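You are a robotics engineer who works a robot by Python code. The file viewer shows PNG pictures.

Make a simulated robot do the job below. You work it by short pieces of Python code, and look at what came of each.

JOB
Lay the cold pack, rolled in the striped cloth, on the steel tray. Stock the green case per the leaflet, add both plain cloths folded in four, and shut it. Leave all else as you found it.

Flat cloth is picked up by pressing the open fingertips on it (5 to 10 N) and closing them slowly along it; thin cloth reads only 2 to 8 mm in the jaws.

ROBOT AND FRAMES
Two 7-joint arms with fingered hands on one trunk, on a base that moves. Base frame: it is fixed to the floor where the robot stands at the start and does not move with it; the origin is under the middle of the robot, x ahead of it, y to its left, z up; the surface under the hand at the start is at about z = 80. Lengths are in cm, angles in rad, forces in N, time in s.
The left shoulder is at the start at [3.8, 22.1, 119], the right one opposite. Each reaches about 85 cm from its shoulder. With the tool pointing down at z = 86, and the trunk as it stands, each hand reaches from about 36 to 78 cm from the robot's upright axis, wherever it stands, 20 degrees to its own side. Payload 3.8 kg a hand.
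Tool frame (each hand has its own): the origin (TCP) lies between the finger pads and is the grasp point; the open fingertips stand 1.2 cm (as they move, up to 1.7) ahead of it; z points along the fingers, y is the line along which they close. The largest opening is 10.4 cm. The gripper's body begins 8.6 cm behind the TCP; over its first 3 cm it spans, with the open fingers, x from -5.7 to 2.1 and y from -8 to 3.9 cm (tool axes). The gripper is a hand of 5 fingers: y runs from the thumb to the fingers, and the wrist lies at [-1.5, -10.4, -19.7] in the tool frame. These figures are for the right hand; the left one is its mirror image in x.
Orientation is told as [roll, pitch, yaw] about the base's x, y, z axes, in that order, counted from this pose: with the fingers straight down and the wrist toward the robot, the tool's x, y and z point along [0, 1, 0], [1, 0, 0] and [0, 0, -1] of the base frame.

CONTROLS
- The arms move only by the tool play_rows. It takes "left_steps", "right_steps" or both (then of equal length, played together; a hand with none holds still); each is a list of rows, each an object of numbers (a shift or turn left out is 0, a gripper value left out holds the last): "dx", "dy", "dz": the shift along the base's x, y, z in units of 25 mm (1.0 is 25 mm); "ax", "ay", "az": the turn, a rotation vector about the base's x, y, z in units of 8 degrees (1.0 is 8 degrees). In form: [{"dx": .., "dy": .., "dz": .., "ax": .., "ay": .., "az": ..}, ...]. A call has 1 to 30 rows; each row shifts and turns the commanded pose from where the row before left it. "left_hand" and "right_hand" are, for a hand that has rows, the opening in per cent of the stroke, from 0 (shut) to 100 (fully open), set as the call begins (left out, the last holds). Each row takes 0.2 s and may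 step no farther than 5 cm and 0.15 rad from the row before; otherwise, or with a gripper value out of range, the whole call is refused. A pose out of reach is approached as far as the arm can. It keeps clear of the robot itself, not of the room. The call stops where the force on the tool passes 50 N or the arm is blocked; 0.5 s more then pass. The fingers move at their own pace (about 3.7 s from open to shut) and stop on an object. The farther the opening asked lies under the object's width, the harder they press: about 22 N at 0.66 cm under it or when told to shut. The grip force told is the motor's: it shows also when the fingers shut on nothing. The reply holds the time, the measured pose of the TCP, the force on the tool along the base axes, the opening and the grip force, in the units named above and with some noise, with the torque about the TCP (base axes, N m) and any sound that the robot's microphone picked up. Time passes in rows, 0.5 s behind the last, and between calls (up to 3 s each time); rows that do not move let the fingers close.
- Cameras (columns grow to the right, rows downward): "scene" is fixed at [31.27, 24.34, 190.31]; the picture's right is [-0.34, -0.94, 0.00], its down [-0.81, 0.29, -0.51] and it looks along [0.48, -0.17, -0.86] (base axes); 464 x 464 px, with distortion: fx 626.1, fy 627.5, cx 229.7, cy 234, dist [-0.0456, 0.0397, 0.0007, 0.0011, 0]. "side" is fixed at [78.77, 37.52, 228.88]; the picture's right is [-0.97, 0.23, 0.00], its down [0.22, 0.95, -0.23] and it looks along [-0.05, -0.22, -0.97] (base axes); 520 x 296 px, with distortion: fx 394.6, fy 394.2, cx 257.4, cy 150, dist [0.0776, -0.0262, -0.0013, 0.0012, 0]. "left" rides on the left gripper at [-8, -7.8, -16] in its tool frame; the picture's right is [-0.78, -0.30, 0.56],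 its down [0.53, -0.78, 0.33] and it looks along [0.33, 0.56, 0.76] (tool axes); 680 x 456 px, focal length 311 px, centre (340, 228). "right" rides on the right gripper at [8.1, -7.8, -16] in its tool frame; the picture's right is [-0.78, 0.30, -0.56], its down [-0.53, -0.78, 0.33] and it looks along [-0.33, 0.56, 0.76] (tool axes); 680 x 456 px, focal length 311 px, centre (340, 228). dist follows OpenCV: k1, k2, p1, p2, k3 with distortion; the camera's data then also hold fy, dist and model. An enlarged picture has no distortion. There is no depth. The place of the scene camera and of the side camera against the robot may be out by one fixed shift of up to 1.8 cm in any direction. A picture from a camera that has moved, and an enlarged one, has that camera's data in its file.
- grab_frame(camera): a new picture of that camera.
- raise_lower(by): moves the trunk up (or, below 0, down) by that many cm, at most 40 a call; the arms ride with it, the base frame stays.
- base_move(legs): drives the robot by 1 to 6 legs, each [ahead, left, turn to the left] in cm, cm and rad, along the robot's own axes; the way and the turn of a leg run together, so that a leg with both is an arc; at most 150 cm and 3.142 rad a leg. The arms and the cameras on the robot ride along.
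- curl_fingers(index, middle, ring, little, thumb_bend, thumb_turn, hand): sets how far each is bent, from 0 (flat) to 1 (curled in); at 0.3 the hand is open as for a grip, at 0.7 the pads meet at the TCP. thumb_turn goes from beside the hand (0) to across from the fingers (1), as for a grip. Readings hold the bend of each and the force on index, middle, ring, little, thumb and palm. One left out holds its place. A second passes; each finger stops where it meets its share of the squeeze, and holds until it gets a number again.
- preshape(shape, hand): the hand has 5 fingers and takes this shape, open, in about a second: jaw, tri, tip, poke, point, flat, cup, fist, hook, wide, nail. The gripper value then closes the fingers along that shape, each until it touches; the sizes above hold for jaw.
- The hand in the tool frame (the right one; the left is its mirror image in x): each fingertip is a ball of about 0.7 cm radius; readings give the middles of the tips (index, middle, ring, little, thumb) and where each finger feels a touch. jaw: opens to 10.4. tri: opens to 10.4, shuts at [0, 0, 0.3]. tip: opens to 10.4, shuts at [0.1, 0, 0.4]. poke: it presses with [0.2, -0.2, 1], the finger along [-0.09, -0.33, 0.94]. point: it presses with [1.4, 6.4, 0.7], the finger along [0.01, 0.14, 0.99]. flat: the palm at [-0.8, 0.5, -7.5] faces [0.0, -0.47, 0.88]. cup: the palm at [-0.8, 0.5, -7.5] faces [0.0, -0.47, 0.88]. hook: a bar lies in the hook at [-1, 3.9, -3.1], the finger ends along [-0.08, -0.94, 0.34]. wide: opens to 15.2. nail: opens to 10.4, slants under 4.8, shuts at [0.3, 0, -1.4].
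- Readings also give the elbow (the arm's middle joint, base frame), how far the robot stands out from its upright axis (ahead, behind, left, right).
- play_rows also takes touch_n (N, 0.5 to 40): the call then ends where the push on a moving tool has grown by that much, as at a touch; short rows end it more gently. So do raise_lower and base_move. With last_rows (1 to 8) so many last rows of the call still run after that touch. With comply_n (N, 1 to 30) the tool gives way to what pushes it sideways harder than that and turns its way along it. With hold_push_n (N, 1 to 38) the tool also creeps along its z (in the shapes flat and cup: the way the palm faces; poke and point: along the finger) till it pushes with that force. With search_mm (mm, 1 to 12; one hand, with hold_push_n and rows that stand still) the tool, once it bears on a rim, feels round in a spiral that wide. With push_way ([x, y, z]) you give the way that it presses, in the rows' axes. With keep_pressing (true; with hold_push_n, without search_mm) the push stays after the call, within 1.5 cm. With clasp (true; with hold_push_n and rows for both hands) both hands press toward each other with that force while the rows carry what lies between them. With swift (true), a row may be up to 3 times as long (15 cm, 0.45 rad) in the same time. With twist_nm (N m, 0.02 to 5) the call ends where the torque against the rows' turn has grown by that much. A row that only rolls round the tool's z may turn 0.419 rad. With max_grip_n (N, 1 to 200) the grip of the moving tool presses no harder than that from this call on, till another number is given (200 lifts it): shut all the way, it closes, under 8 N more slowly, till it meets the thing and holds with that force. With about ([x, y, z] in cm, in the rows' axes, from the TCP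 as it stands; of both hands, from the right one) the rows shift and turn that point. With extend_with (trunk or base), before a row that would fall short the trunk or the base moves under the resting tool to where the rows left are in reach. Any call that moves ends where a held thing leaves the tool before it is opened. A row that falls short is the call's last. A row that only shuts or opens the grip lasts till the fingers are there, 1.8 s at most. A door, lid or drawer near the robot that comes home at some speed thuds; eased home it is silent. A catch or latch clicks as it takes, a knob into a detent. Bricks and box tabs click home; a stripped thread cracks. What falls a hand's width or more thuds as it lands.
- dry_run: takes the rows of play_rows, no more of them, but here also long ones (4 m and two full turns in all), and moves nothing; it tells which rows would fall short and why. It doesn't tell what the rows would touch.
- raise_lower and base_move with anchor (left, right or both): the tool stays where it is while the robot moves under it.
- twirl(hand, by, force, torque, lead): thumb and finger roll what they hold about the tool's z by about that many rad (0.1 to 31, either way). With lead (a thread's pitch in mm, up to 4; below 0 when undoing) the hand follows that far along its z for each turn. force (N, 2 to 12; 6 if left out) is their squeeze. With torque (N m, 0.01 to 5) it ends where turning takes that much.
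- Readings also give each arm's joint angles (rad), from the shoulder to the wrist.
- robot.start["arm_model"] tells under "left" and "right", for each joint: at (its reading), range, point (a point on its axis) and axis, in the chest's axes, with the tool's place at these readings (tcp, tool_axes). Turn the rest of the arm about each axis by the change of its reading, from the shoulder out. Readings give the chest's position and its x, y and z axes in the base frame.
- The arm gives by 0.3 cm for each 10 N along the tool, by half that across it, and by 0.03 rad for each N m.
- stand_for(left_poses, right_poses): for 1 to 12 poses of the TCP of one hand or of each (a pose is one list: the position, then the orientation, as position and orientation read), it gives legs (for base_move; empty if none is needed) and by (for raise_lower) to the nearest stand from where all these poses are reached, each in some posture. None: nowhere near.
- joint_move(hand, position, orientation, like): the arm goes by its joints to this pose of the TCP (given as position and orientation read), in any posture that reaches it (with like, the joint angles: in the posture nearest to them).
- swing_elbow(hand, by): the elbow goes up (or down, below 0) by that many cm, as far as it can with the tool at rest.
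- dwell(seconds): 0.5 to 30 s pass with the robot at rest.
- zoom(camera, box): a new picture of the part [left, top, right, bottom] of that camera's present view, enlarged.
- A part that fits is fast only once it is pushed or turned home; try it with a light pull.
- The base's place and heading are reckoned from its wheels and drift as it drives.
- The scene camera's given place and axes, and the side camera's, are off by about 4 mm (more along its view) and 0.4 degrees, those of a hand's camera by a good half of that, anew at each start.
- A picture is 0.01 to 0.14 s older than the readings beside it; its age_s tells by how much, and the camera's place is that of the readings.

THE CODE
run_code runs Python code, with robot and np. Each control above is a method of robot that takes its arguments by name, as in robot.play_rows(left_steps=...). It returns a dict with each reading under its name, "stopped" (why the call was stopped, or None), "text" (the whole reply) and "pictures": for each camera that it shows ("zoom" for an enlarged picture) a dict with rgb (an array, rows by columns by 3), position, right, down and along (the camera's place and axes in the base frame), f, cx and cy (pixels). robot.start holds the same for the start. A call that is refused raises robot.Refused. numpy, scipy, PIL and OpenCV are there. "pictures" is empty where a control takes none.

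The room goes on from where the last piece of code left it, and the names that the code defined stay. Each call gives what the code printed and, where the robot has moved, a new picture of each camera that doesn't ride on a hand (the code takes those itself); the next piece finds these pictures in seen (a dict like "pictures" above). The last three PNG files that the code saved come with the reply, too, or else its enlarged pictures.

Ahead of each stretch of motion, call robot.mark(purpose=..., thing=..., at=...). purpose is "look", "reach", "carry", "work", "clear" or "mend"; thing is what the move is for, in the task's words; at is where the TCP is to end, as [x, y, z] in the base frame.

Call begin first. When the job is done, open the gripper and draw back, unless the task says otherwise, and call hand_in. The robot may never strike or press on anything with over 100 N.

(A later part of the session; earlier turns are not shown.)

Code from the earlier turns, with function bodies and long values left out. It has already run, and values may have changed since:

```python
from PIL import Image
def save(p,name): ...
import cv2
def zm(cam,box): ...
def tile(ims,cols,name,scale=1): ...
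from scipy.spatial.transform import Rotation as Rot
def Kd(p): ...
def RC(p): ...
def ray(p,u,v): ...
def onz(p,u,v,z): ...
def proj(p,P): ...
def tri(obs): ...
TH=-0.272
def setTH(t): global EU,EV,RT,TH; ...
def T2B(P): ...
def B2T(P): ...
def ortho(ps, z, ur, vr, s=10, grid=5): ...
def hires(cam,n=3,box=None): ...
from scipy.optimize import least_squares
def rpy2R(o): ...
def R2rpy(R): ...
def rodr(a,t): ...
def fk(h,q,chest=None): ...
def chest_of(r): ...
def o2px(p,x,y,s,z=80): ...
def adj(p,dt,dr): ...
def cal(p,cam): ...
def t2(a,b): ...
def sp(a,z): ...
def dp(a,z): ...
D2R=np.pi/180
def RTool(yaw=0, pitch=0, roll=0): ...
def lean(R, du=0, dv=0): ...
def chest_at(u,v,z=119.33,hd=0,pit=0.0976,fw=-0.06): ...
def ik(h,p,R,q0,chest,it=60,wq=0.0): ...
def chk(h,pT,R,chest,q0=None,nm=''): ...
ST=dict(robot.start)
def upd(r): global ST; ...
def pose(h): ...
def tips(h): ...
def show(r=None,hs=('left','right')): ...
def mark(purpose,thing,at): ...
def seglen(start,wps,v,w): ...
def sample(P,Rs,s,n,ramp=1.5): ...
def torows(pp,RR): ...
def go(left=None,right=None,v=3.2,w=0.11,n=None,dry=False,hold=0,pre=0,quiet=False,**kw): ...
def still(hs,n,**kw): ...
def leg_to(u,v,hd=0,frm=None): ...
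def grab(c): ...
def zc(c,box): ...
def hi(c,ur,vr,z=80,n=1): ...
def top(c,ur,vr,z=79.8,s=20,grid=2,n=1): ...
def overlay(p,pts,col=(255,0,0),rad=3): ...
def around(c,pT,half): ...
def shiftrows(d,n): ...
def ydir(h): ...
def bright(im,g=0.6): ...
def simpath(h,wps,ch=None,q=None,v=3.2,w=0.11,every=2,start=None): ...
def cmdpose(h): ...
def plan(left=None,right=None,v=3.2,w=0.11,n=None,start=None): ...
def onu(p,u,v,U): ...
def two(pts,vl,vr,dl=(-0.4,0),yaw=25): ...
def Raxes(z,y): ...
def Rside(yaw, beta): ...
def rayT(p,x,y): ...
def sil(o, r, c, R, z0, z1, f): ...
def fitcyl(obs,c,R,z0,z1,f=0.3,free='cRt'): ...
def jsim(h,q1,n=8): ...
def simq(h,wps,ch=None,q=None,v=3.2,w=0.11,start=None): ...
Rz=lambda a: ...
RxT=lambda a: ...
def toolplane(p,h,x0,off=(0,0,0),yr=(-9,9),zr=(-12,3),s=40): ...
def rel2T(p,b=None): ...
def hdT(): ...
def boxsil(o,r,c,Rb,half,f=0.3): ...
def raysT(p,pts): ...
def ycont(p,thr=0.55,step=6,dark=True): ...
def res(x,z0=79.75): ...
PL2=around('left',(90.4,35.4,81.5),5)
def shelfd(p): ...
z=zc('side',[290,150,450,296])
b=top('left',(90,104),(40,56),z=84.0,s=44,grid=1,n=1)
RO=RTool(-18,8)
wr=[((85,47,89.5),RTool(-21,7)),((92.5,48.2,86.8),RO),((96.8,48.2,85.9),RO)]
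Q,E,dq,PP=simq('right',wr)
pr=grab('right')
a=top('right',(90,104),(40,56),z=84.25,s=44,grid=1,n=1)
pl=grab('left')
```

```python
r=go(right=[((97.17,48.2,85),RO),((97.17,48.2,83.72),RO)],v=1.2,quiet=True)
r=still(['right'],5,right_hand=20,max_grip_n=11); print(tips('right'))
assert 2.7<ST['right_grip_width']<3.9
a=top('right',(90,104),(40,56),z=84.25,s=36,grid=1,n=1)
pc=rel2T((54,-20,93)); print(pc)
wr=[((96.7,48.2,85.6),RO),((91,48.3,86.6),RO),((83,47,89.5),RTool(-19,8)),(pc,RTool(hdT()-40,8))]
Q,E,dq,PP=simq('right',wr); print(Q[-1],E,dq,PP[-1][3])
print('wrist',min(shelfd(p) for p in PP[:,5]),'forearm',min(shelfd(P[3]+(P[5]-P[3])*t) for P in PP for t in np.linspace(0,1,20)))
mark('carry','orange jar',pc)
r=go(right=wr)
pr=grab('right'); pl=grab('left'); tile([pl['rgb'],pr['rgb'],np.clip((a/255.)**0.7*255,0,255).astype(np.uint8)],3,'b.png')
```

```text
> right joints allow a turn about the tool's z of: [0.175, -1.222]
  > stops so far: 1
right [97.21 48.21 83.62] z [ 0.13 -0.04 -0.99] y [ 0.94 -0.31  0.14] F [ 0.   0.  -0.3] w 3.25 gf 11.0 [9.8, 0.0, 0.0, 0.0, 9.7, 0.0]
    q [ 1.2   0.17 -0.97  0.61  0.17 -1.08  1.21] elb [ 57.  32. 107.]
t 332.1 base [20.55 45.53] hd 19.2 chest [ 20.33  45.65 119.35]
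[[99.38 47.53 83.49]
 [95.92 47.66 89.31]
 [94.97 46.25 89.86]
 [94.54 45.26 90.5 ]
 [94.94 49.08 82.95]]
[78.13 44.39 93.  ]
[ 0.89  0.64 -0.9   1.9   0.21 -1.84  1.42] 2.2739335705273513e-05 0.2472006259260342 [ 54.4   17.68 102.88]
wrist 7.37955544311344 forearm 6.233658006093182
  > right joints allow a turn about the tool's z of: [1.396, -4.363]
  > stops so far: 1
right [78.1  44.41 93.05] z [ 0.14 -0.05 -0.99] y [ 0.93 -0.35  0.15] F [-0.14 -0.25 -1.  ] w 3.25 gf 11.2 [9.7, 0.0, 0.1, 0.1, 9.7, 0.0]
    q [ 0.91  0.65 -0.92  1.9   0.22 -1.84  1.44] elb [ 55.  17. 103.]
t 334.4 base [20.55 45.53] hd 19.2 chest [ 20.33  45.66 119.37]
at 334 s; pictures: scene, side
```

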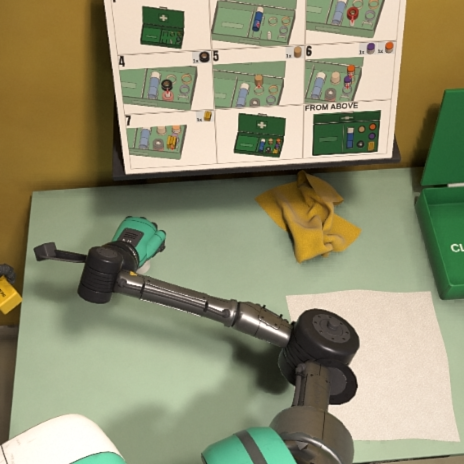

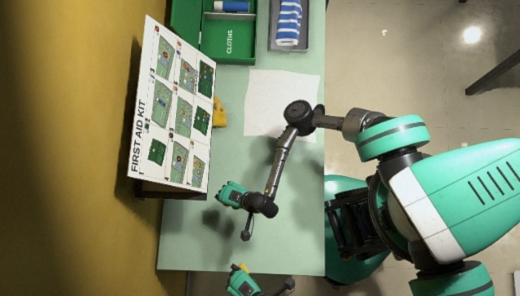

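```python
mark('carry','orange jar and plasters to the green case',(74,-46,93))
l1=leg_to(18.6,30,2); p1=list(T2B([18.6,30,0])[:2])+[TH+2*D2R]; l2=leg_to(19.2,-27.5,2,frm=p1); print(l1,l2)
r=upd(robot.base_move(legs=[l1,l2])); show(r)
pr=grab('right'); pl=grab('left'); tile([pl['rgb'],pr['rgb']],2,'b.png'); print(B2T(pl['position']),B2T(pr['position']))
a=top('right',(68,96),(-60,-30),z=81.7,s=26,grid=2,n=2); b=top('left',(68,96),(-60,-30),z=81.4,s=26,grid=2,n=2); tile([a,b],2,'a.png')
```

```text
[-4.794618543696676, -14.957732020912129, -0.30009341496011344] [-1.4070865641823538, -57.4859122516195, 0.0]
  > stops so far: 1
left [ 75.22 -21.91  93.  ] z [ 0.15 -0.22 -0.96] y [ 0.54 -0.8   0.26] F [ 0.12 -0.8  -0.8 ] w 3.42 gf 10.4 [9.3, 0.0, 0.1, 0.1, 9.3, 0.1]
    q [ 1.09  0.7  -1.08  1.64  1.38 -0.79 -0.31] elb [ 42.  12. 107.]
right [ 74.23 -45.78  93.06] z [ 0.12 -0.09 -0.99] y [ 0.79 -0.6   0.14] F [-0.27  0.24 -0.8 ] w 3.16 gf 10.6 [10.5, 0.0, 0.0, 0.1, 10.7, 0.0]
    q [ 0.91  0.65 -0.92  1.9   0.22 -1.84  1.44] elb [ 44. -65. 103.]
t 339.5 base [ 19.27 -28.45] hd 2.8 chest [ 19.17 -28.15 119.38]
[ 61.84 -16.74 106.3 ] [ 71.2  -33.38 107.65]
at 339 s; pictures: scene, side, b.png, a.png
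```

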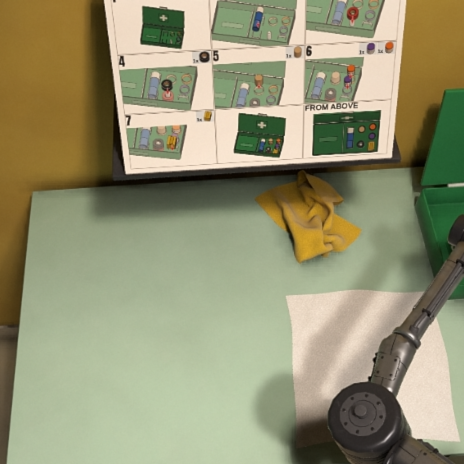

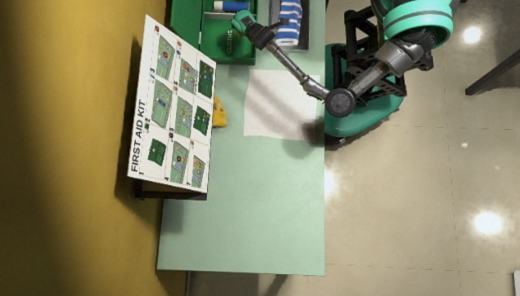

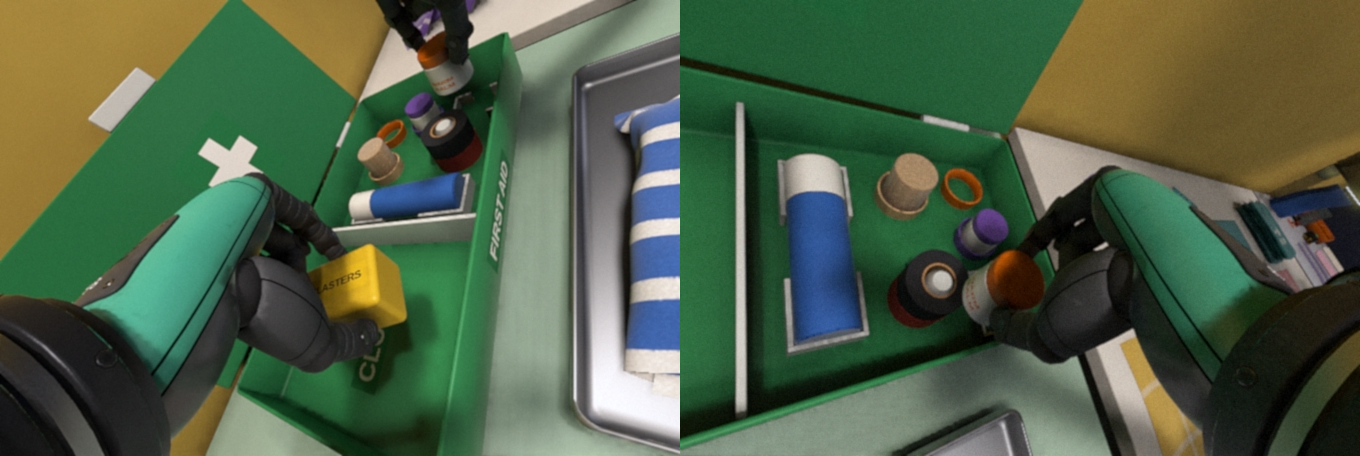

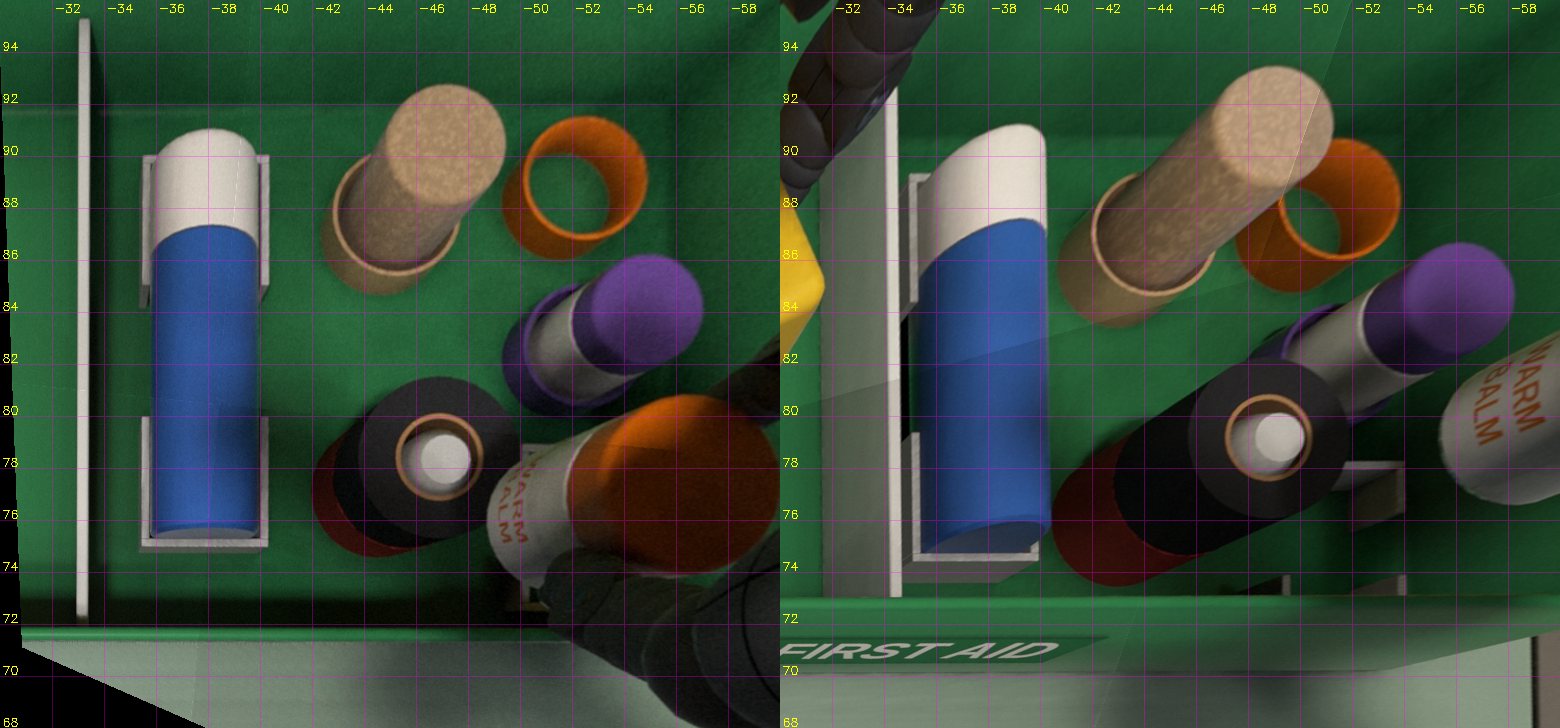

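```python
RO2=RTool(-42,8)
wr=[((83,-50,92.5),RO2),((88.3,-52.2,90.5),RO2),((89.0,-52.5,86.8),RO2)]
Q,E,dq,PP=simq('right',wr); print(Q[-1],E,dq,PP[-1][3])
mark('carry','orange jar into the orange ring',(89.0,-52.5,84.2))
r=go(right=wr,v=2.6)
pr=grab('right'); pl=grab('left'); print(B2T(pl['position']),B2T(pr['position']))
a=top('right',(84,96),(-61,-48),z=81.85,s=60,grid=1,n=1); b=top('left',(84,96),(-61,-48),z=81.6,s=60,grid=1,n=1); tile([a,b],2,'a.png')
z=around('left',(88.5,-52,86),8); Image.fromarray(np.asarray(z['rgb']).astype(np.uint8)).save('b.png')
```

```text
[ 1.08  0.43 -0.94  1.09  0.19 -1.37  1.31] 1.2924736013220518e-05 0.1610530671771826 [ 48.52 -58.98 105.33]
  > right joints allow a turn about the tool's z of: [0.698, -1.745]
  > stops so far: 1
right [ 89.01 -52.56  86.83] z [ 0.1  -0.1  -0.99] y [ 0.74 -0.66  0.14] F [ 0.   0.  -0.7] w 3.16 gf 11.3 [10.5, 0.1, 0.0, 0.1, 10.7, 0.0]
    q [ 1.08  0.43 -0.92  1.09  0.18 -1.37  1.3 ] elb [ 48. -59. 105.]
t 341.6 base [ 19.28 -28.44] hd 2.8 chest [ 19.16 -28.23 119.41]
[ 61.85 -16.83 106.31] [ 87.05 -39.93 101.41]
at 342 s; pictures: scene, side, a.png, b.png
```

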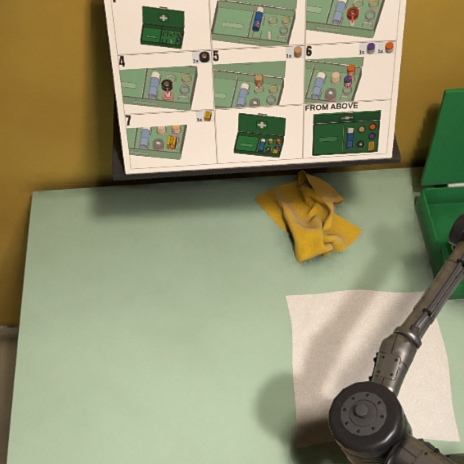

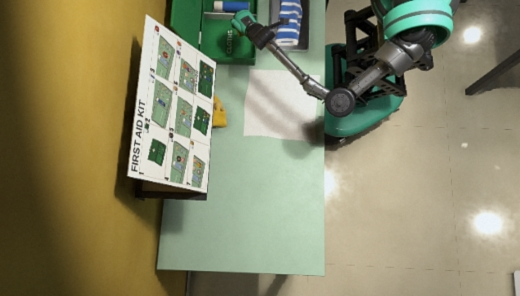

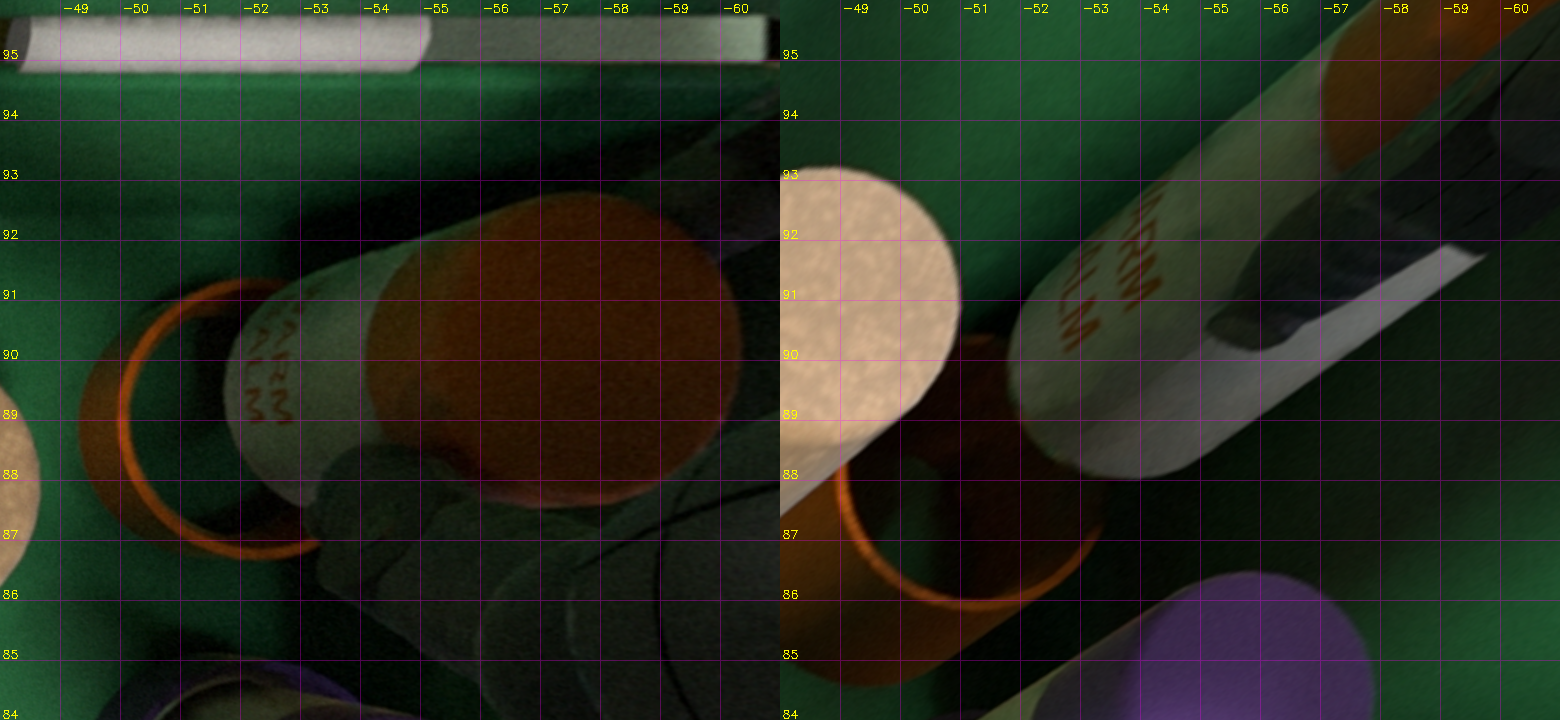

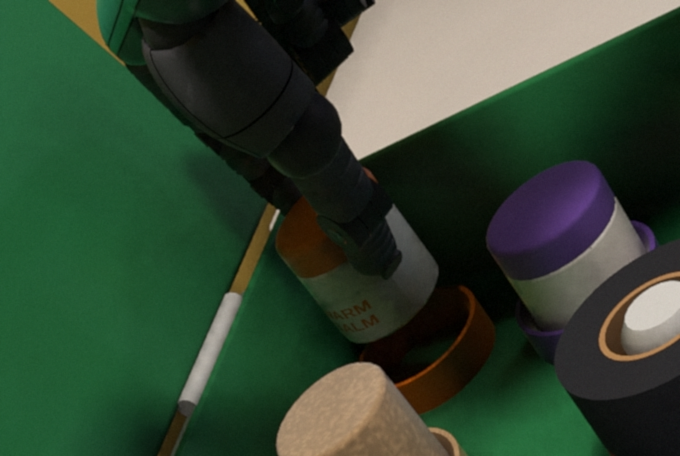

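```python
r=go(right=[((88.72,-52.02,86.2),RO2),((88.7,-52.0,85.75),RO2)],v=0.8,quiet=True)
a0=top('right',(85,94),(-57,-48),z=81.85,s=60,grid=1,n=1)
r=go(right=[((88.7,-52.0,83.8),RO2)],v=0.45,touch_n=4)
a=top('right',(85,94),(-57,-48),z=81.85,s=60,grid=1,n=1); b=top('left',(84,93),(-56,-47),z=81.6,s=60,grid=1,n=1); tile([np.clip((x/255.)**0.7*255,0,255).astype(np.uint8) for x in (a0,a,b)],3,'a.png')
```

```text
STOPPED: stopped in row 6 (right hand): the force on the tool changed by as much as was asked; the commanded pose now lies on the row's line, as far along as the tool got
  > right joints allow a turn about the tool's z of: [0.524, -1.745]
  > stops so far: 1
  > stopped in row 6 (right hand): the force on the tool changed by as much as was asked; the commanded pose now lies on the row's line, as far along as the tool got
right [ 88.69 -51.96  84.09] z [ 0.1  -0.09 -0.99] y [ 0.73 -0.66  0.14] F [ 0.94 -0.78  1.1 ] w 3.15 gf 11.3 [11.1, 0.1, 0.0, 0.0, 9.7, 0.0]
    q [ 1.04  0.4  -0.93  1.04  0.14 -1.33  1.34] elb [ 48. -58. 104.]
t 345.4 base [ 19.28 -28.44] hd 2.8 chest [ 19.13 -28.22 119.4 ]
at 345 s; pictures: scene, side, a.png
```

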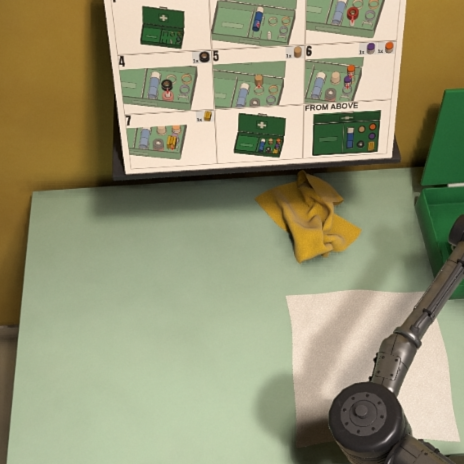

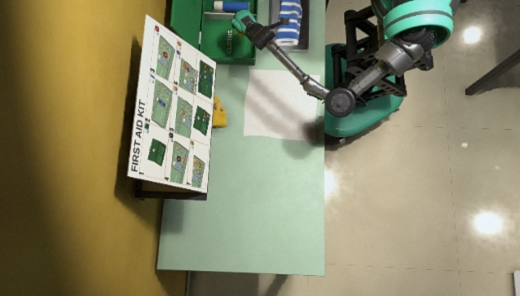

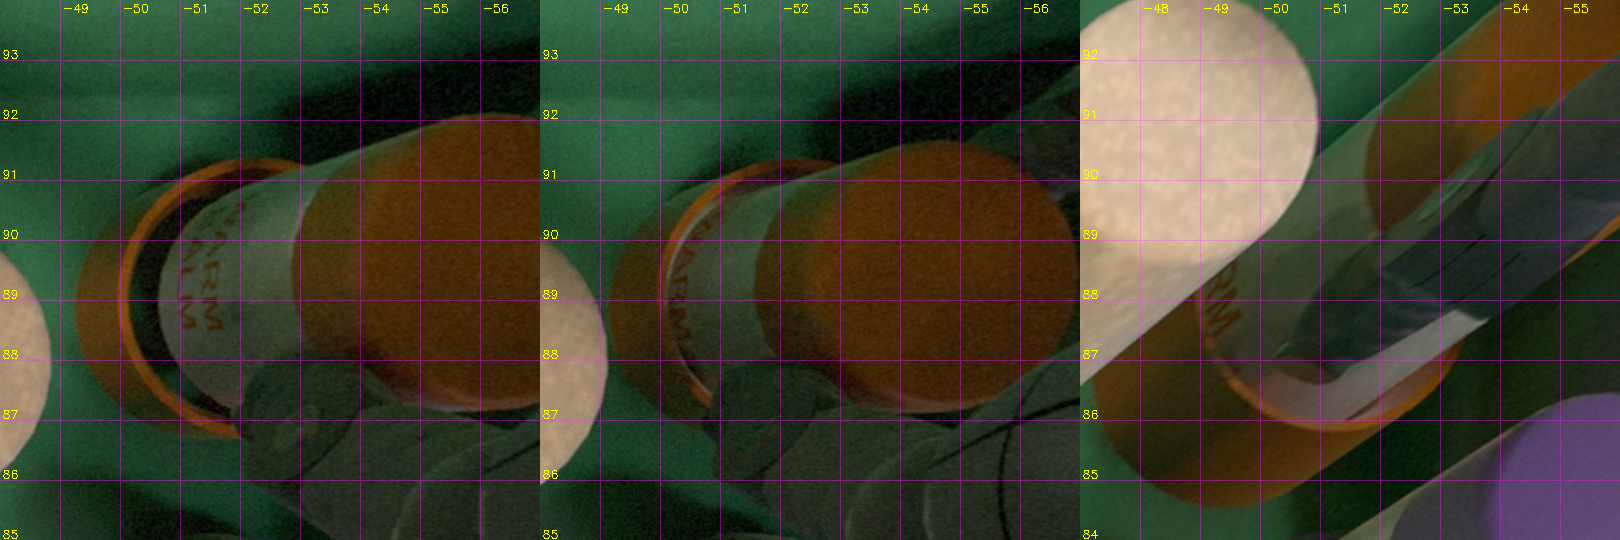

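```python
pc=rel2T((45,-19,94)); print(pc)
mark('clear','orange jar',pc)
r=go(right=[((88.72,-51.98,84.15),RO2)],n=1,hold=2,right_hand=44,quiet=True); print(ST['right_grip_width'],ST['right_finger forces'],B2T(ST['right_contact_force']))
r=go(right=[((88.7,-52.0,87.8),RO2)],v=2.0,quiet=True)
a=top('right',(72,96),(-60,-40),z=84.7,s=30,grid=2,n=1)
wr=[((86.5,-51.5,91),RTool(-37,7)),(pc,RTool(hdT()+5,5))]
r=go(right=wr,right_hand=75,w=0.12)
mark('carry','plasters box into its holder',(75,-51.8,83))
r=upd(robot.base_move(legs=[leg_to(19,-28,-19)])); show(r)
pr=grab('right'); pl=grab('left'); tile([pl['rgb'],pr['rgb']],2,'b.png'); print(B2T(pl['position']),B2T(pr['position']))
b=top('left',(68,84),(-60,-44),z=81.4,s=45,grid=1,n=1); tile([a,b],2,'a.png')
```

```text
[ 65.14 -45.26  94.  ]
4.2 [0.0, 0.0, 0.0, 0.0, 0.0, 0.0] [ 0.07  0.12 -0.2 ]
  > right joints allow a turn about the tool's z of: [0.873, -3.84]
  > stops so far: 1
right [ 65.02 -45.21  94.11] z [ 0.08  0.01 -1.  ] y [0.99 0.14 0.08] F [ 0.04  0.22 -0.3 ] w 7.92 gf 0.1 [0.1, 0.0, 0.0, 0.1, 0.0, 0.0]
    q [ 0.69  1.14 -0.76  2.34  0.65 -1.29  0.96] elb [ 35. -75. 109.]
t 350.0 base [ 19.28 -28.44] hd 2.8 chest [ 19.18 -28.23 119.37]
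  > stops so far: 1
left [ 73.32 -42.67  92.95] z [ 0.06 -0.25 -0.97] y [ 0.21 -0.94  0.26] F [ 0.31 -0.74 -1.  ] w 3.55 gf 10.6 [10.0, 0.1, 0.0, 0.0, 9.9, 0.1]
    q [ 1.09  0.7  -1.08  1.64  1.38 -0.79 -0.31] elb [ 55.   1. 107.]
right [ 55.25 -60.48  94.06] z [ 0.08 -0.02 -1.  ] y [ 0.97 -0.24  0.08] F [ 0.   0.  -0.5] w 7.92 gf 0.1 [0.0, 0.0, 0.0, 0.1, 0.0, 0.0]
    q [ 0.69  1.14 -0.76  2.34  0.65 -1.29  0.96] elb [ 16. -77. 109.]
t 351.6 base [ 19.16 -27.67] hd -18.9 chest [ 18.93 -27.67 119.35]
[ 62.79 -32.95 106.29] [ 48.51 -50.58 109.27]
at 352 s; pictures: scene, side, b.png, a.png
```

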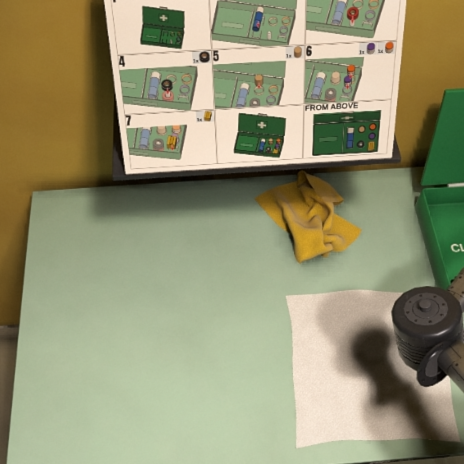

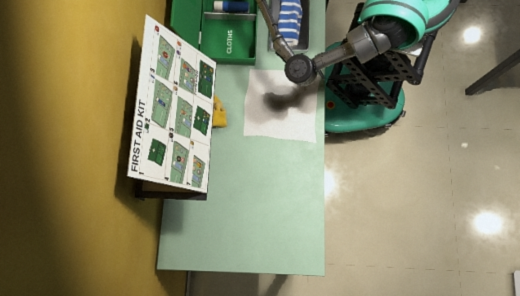

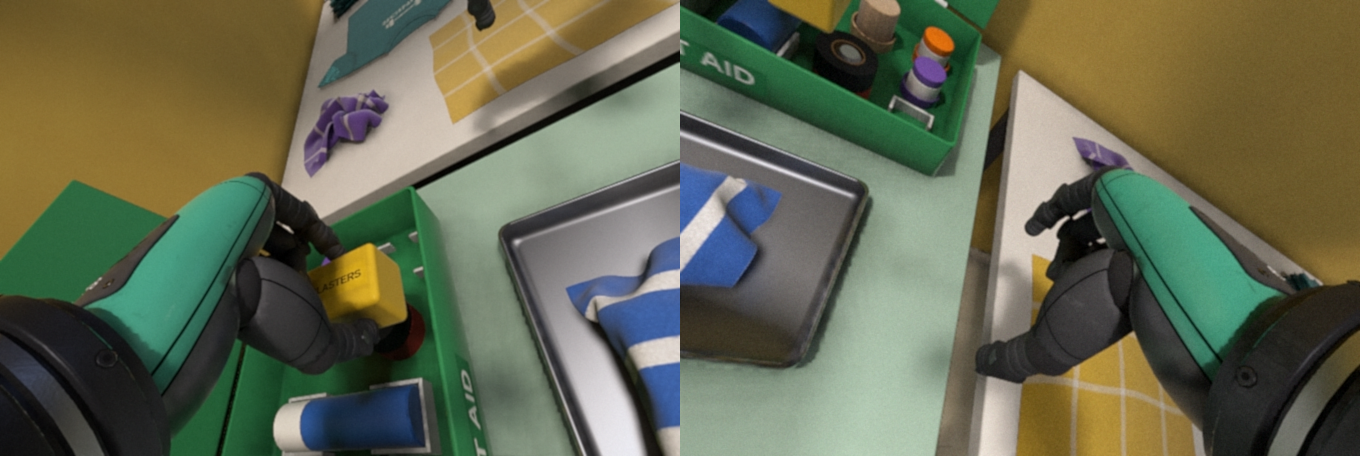

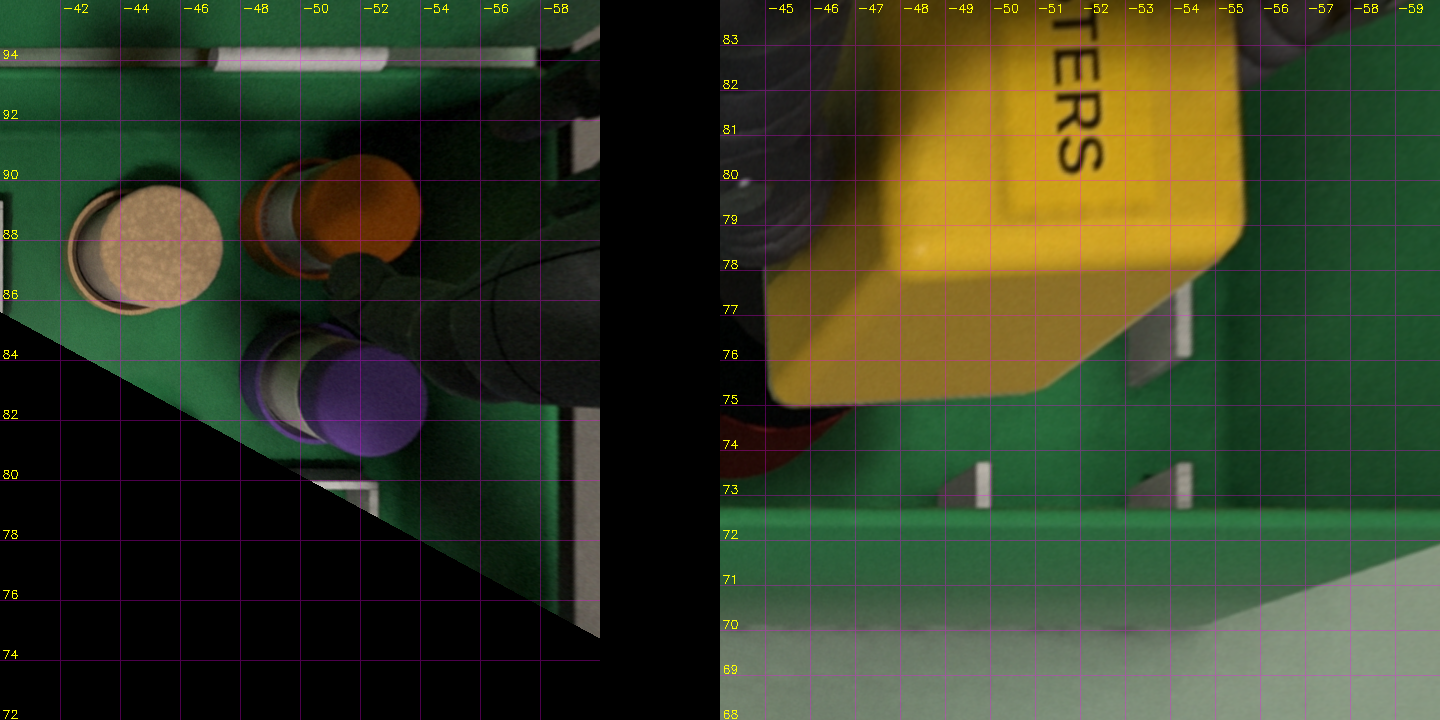

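```python
PB=around('left',pose('left')[0]+np.array([0,0,-0.8]),5)
pts=ycont(PB,step=5)
im=np.asarray(PB['rgb']).astype(np.uint8).copy()
keep=((pts[:,0]>435)|((pts[:,1]<170)&(pts[:,0]>225)&(pts[:,1]<165-(pts[:,0]-225)*0.25))|((pts[:,1]<140)&(pts[:,0]>340)))
for (x,y),k in zip(pts,keep): cv2.circle(im,(int(x),int(y)),2,(255,0,0) if k else (0,0,255),1)
Image.fromarray(im).save('a.png'); print(pose('left')[0])
```

```text
[ 73.32 -42.67  92.95]
at 352 s; pictures: a.png
```

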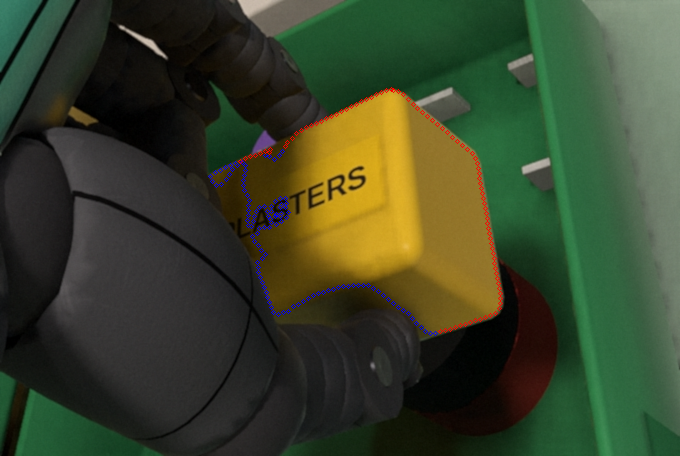

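```python
HB=np.array([5.34,3.74,3.45])/2
def fit6(p,pts,x0,wt=0.002):
    o,r=raysT(p,pts)
    def res(x):
        Rb=Rot.from_rotvec(np.array([x[3],x[4],0])*D2R).as_matrix()@rodr(np.array([0,0,1.]),x[5]*D2R)
        return np.r_[boxsil(o,r,x[:3],Rb,HB,0.3),wt*x[3],wt*x[4]]
    s=least_squares(res,x0,loss='soft_l1',f_scale=0.02,diff_step=None,x_scale=[1,1,1,10,10,10]); return s.x,np.sqrt(np.mean(s.fun**2))
k2=keep&~((pts[:,0]<260))
x,e=fit6(PB,pts[k2],[73.5,-42.7,92.1,0.1,0.1,1]); print(x,e, 'rel',x[:3]-pose('left')[0])
p2=ycont(PL2,step=5); kk=((p2[:,0]>435)|((p2[:,1]<165-(p2[:,0]-225)*0.25)&(p2[:,0]>260))|((p2[:,1]<140)&(p2[:,0]>340)))
x2,e=fit6(PL2,p2[kk],[90.4,35.5,81.5,0.1,0.1,54]); print(x2,e)
print(B2T(pose('left')[1][:,1]), np.degrees(np.arctan2(*B2T(pose('left')[1][:,1])[[1,0]])))
```

```text
[ 73.15 -42.26  92.33  -0.68   0.36   3.23] 0.025247984437637646 rel [-0.17  0.42 -0.62]
[90.29 35.56 81.45 -0.33 -1.75 56.07] 0.04166046272011852
[ 0.21 -0.94  0.26] -77.52118968120037
at 352 s; pictures: none, as the robot has not moved
```

```python
RPH=Rz(-2.9)@pose('left')[1] if False else RTool(-80.4,15)
wl=[((74.4,-49.5,91.8),RPH),((74.85,-52.1,89.5),RPH),((74.87,-52.28,86.0),RPH)]
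Q,E,dq,PP=simq('left',wl); print(Q[-1],E,dq)
r=go(left=wl,v=2.0)
pr=grab('right'); pl=grab('left'); print(B2T(pl['position']),B2T(pr['position']))
g=lambda x:np.clip((x/255.)**0.7*255,0,255).astype(np.uint8)
a=top('left',(70,82),(-60,-47),z=81.4,s=60,grid=1,n=1); b=top('right',(72,84),(-60,-47),z=81.7,s=60,grid=1,n=1); tile([g(a),g(b)],2,'a.png')
z=around('right',(75.5,-52.5,86),8); Image.fromarray(g(np.asarray(z['rgb']))).save('b.png')
```

```text
[ 1.1   0.32 -1.14  1.16  1.42 -0.72 -0.55] 3.074528428651119e-05 0.12581011806175924
  > left joints allow a turn about the tool's z of: [0.698, -2.443]
  > stops so far: 1
left [ 74.89 -52.29  86.04] z [ 0.04 -0.26 -0.97] y [ 0.17 -0.95  0.26] F [-0.03 -0.63 -0.7 ] w 3.55 gf 11.3 [9.9, 0.0, 0.0, 0.1, 9.8, 0.1]
    q [ 1.09  0.32 -1.11  1.16  1.4  -0.73 -0.55] elb [ 55. -10. 104.]
t 353.8 base [ 19.16 -27.67] hd -18.9 chest [ 18.89 -27.75 119.39]
[ 64.91 -42.1   99.43] [ 48.49 -50.6  109.28]
at 354 s; pictures: scene, side, a.png, b.png
```

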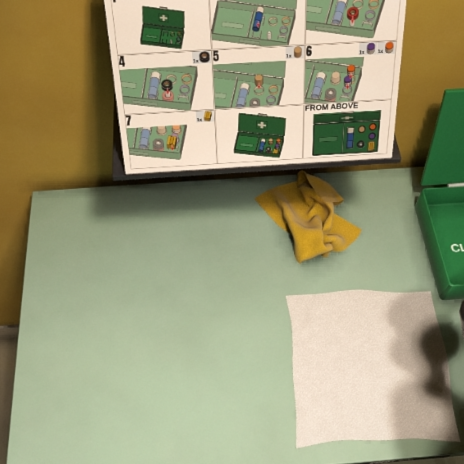

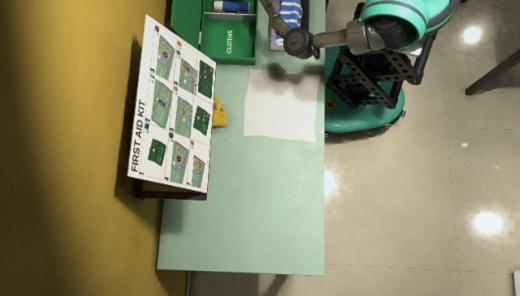

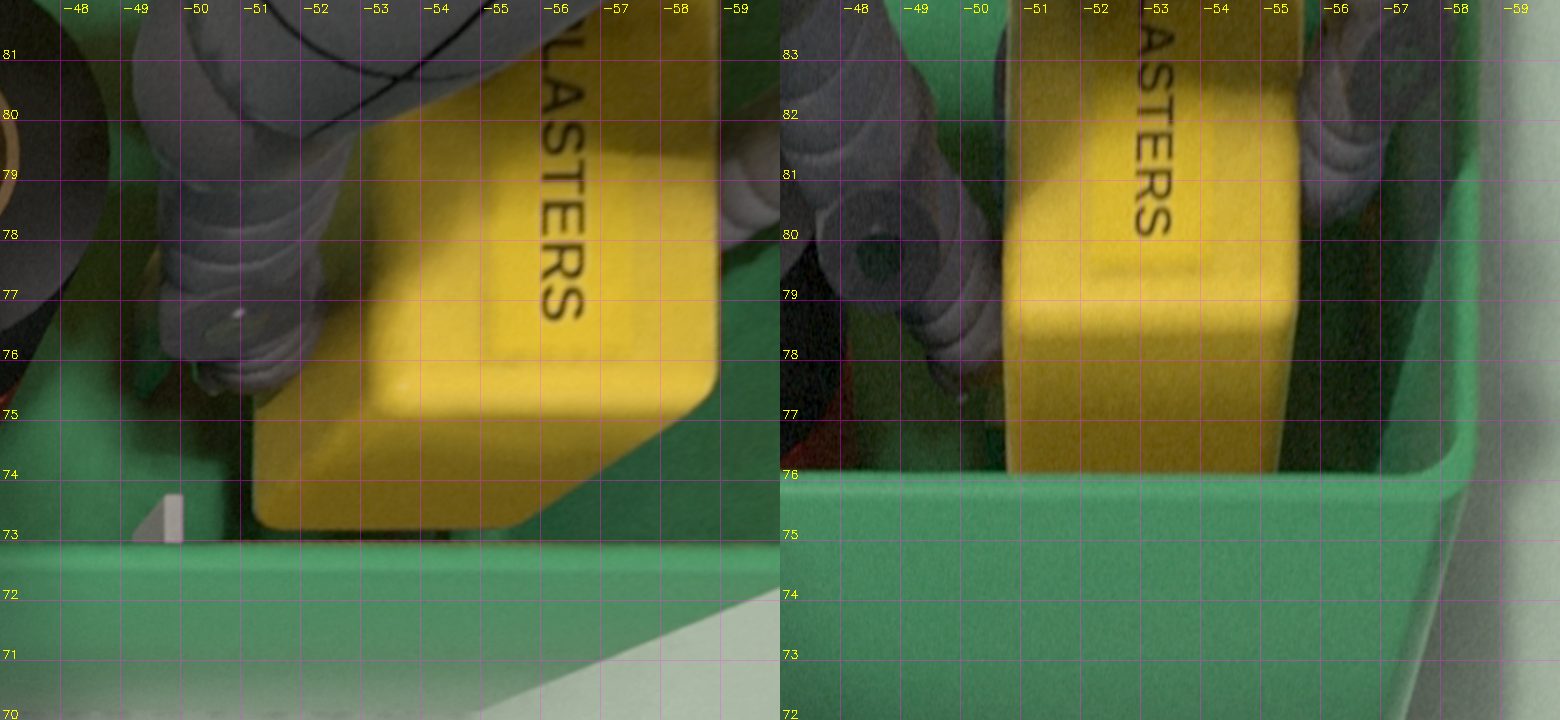

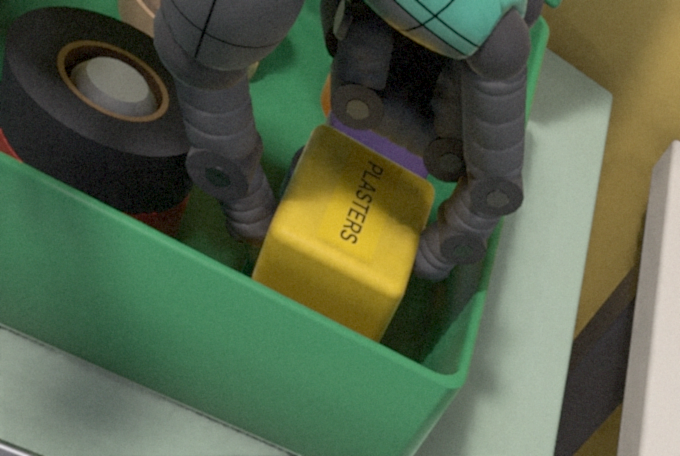

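```python
r=go(left=[((74.97,-52.42,84.6),RPH),((74.97,-52.42,82.4),RPH)],v=0.45,touch_n=3.5)
a=top('left',(70,82),(-60,-47),z=81.4,s=60,grid=1,n=1); b=top('right',(72,84),(-60,-47),z=81.7,s=60,grid=1,n=1); tile([g(a),g(b)],2,'a.png')
z=around('right',(75.5,-52.5,85),8); Image.fromarray(g(np.asarray(z['rgb']))).save('b.png')
```

```text
STOPPED: stopped in row 9 (left hand): the force on the tool changed by as much as was asked; the commanded pose now lies on the row's line, as far along as the tool got
  > left joints allow a turn about the tool's z of: [0.524, -2.443]
  > stops so far: 1
  > stopped in row 9 (left hand): the force on the tool changed by as much as was asked; the commanded pose now lies on the row's line, as far along as the tool got
left [ 74.92 -52.42  83.7 ] z [ 0.04 -0.26 -0.97] y [ 0.16 -0.95  0.26] F [-0.15 -0.56  0.5 ] w 3.6 gf 11.2 [9.8, 0.0, 0.1, 0.0, 9.8, 0.1]
    q [ 1.06  0.29 -1.1   1.09  1.42 -0.7  -0.63] elb [ 55. -11. 104.]
t 356.0 base [ 19.16 -27.67] hd -18.9 chest [ 18.89 -27.74 119.39]
at 356 s; pictures: scene, side, a.png, b.png
```

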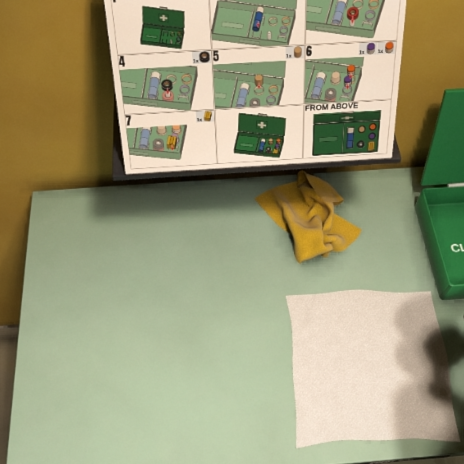

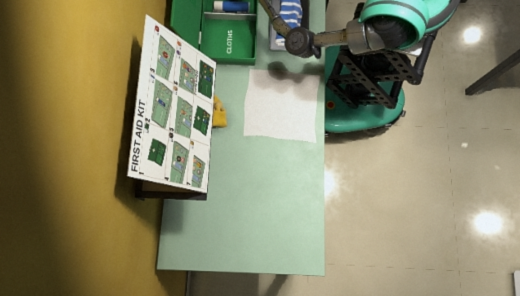

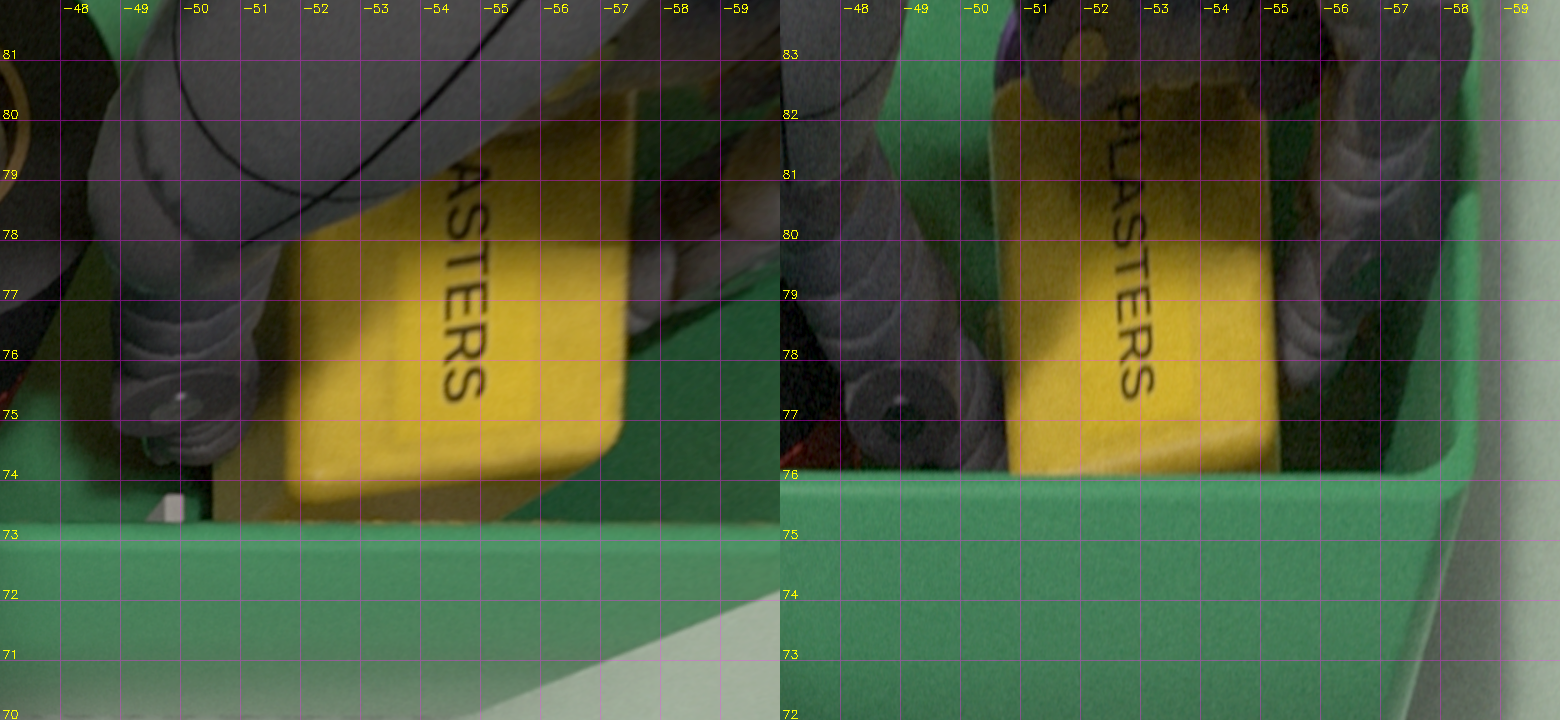

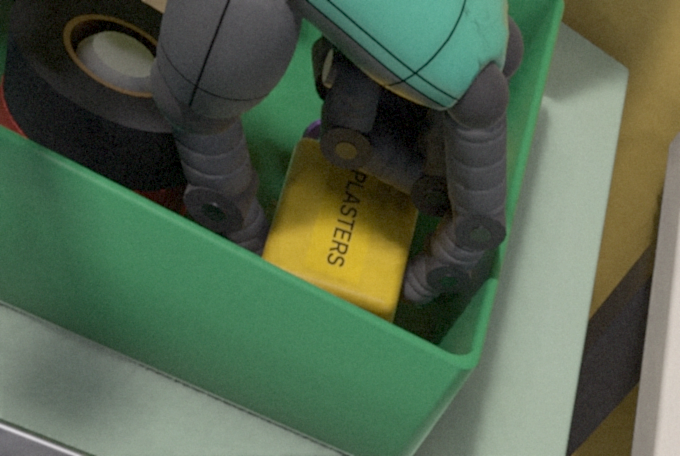

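```python
PB2=around('left',pose('left')[0]+np.array([0,0,-0.8]),5); PB3=around('right',(75.7,-52.9,84),4.5)
tile([g(np.asarray(PB2['rgb'])),g(np.asarray(PB3['rgb']))],2,'a.png')
def contour_mask(p):
    im=cv2.GaussianBlur(np.asarray(p['rgb']).astype(np.float32),(0,0),1.5)
    s=((im[...,0]-im[...,2])/(im[...,0]+6)>0.5)&(im[...,0]>im[...,1]*1.05)&(im[...,0]>25)
    return s
tile([np.dstack([contour_mask(p)*255]*3).astype(np.uint8) for p in (PB2,PB3)],2,'b.png')
```

```text
at 356 s; pictures: a.png, b.png
```

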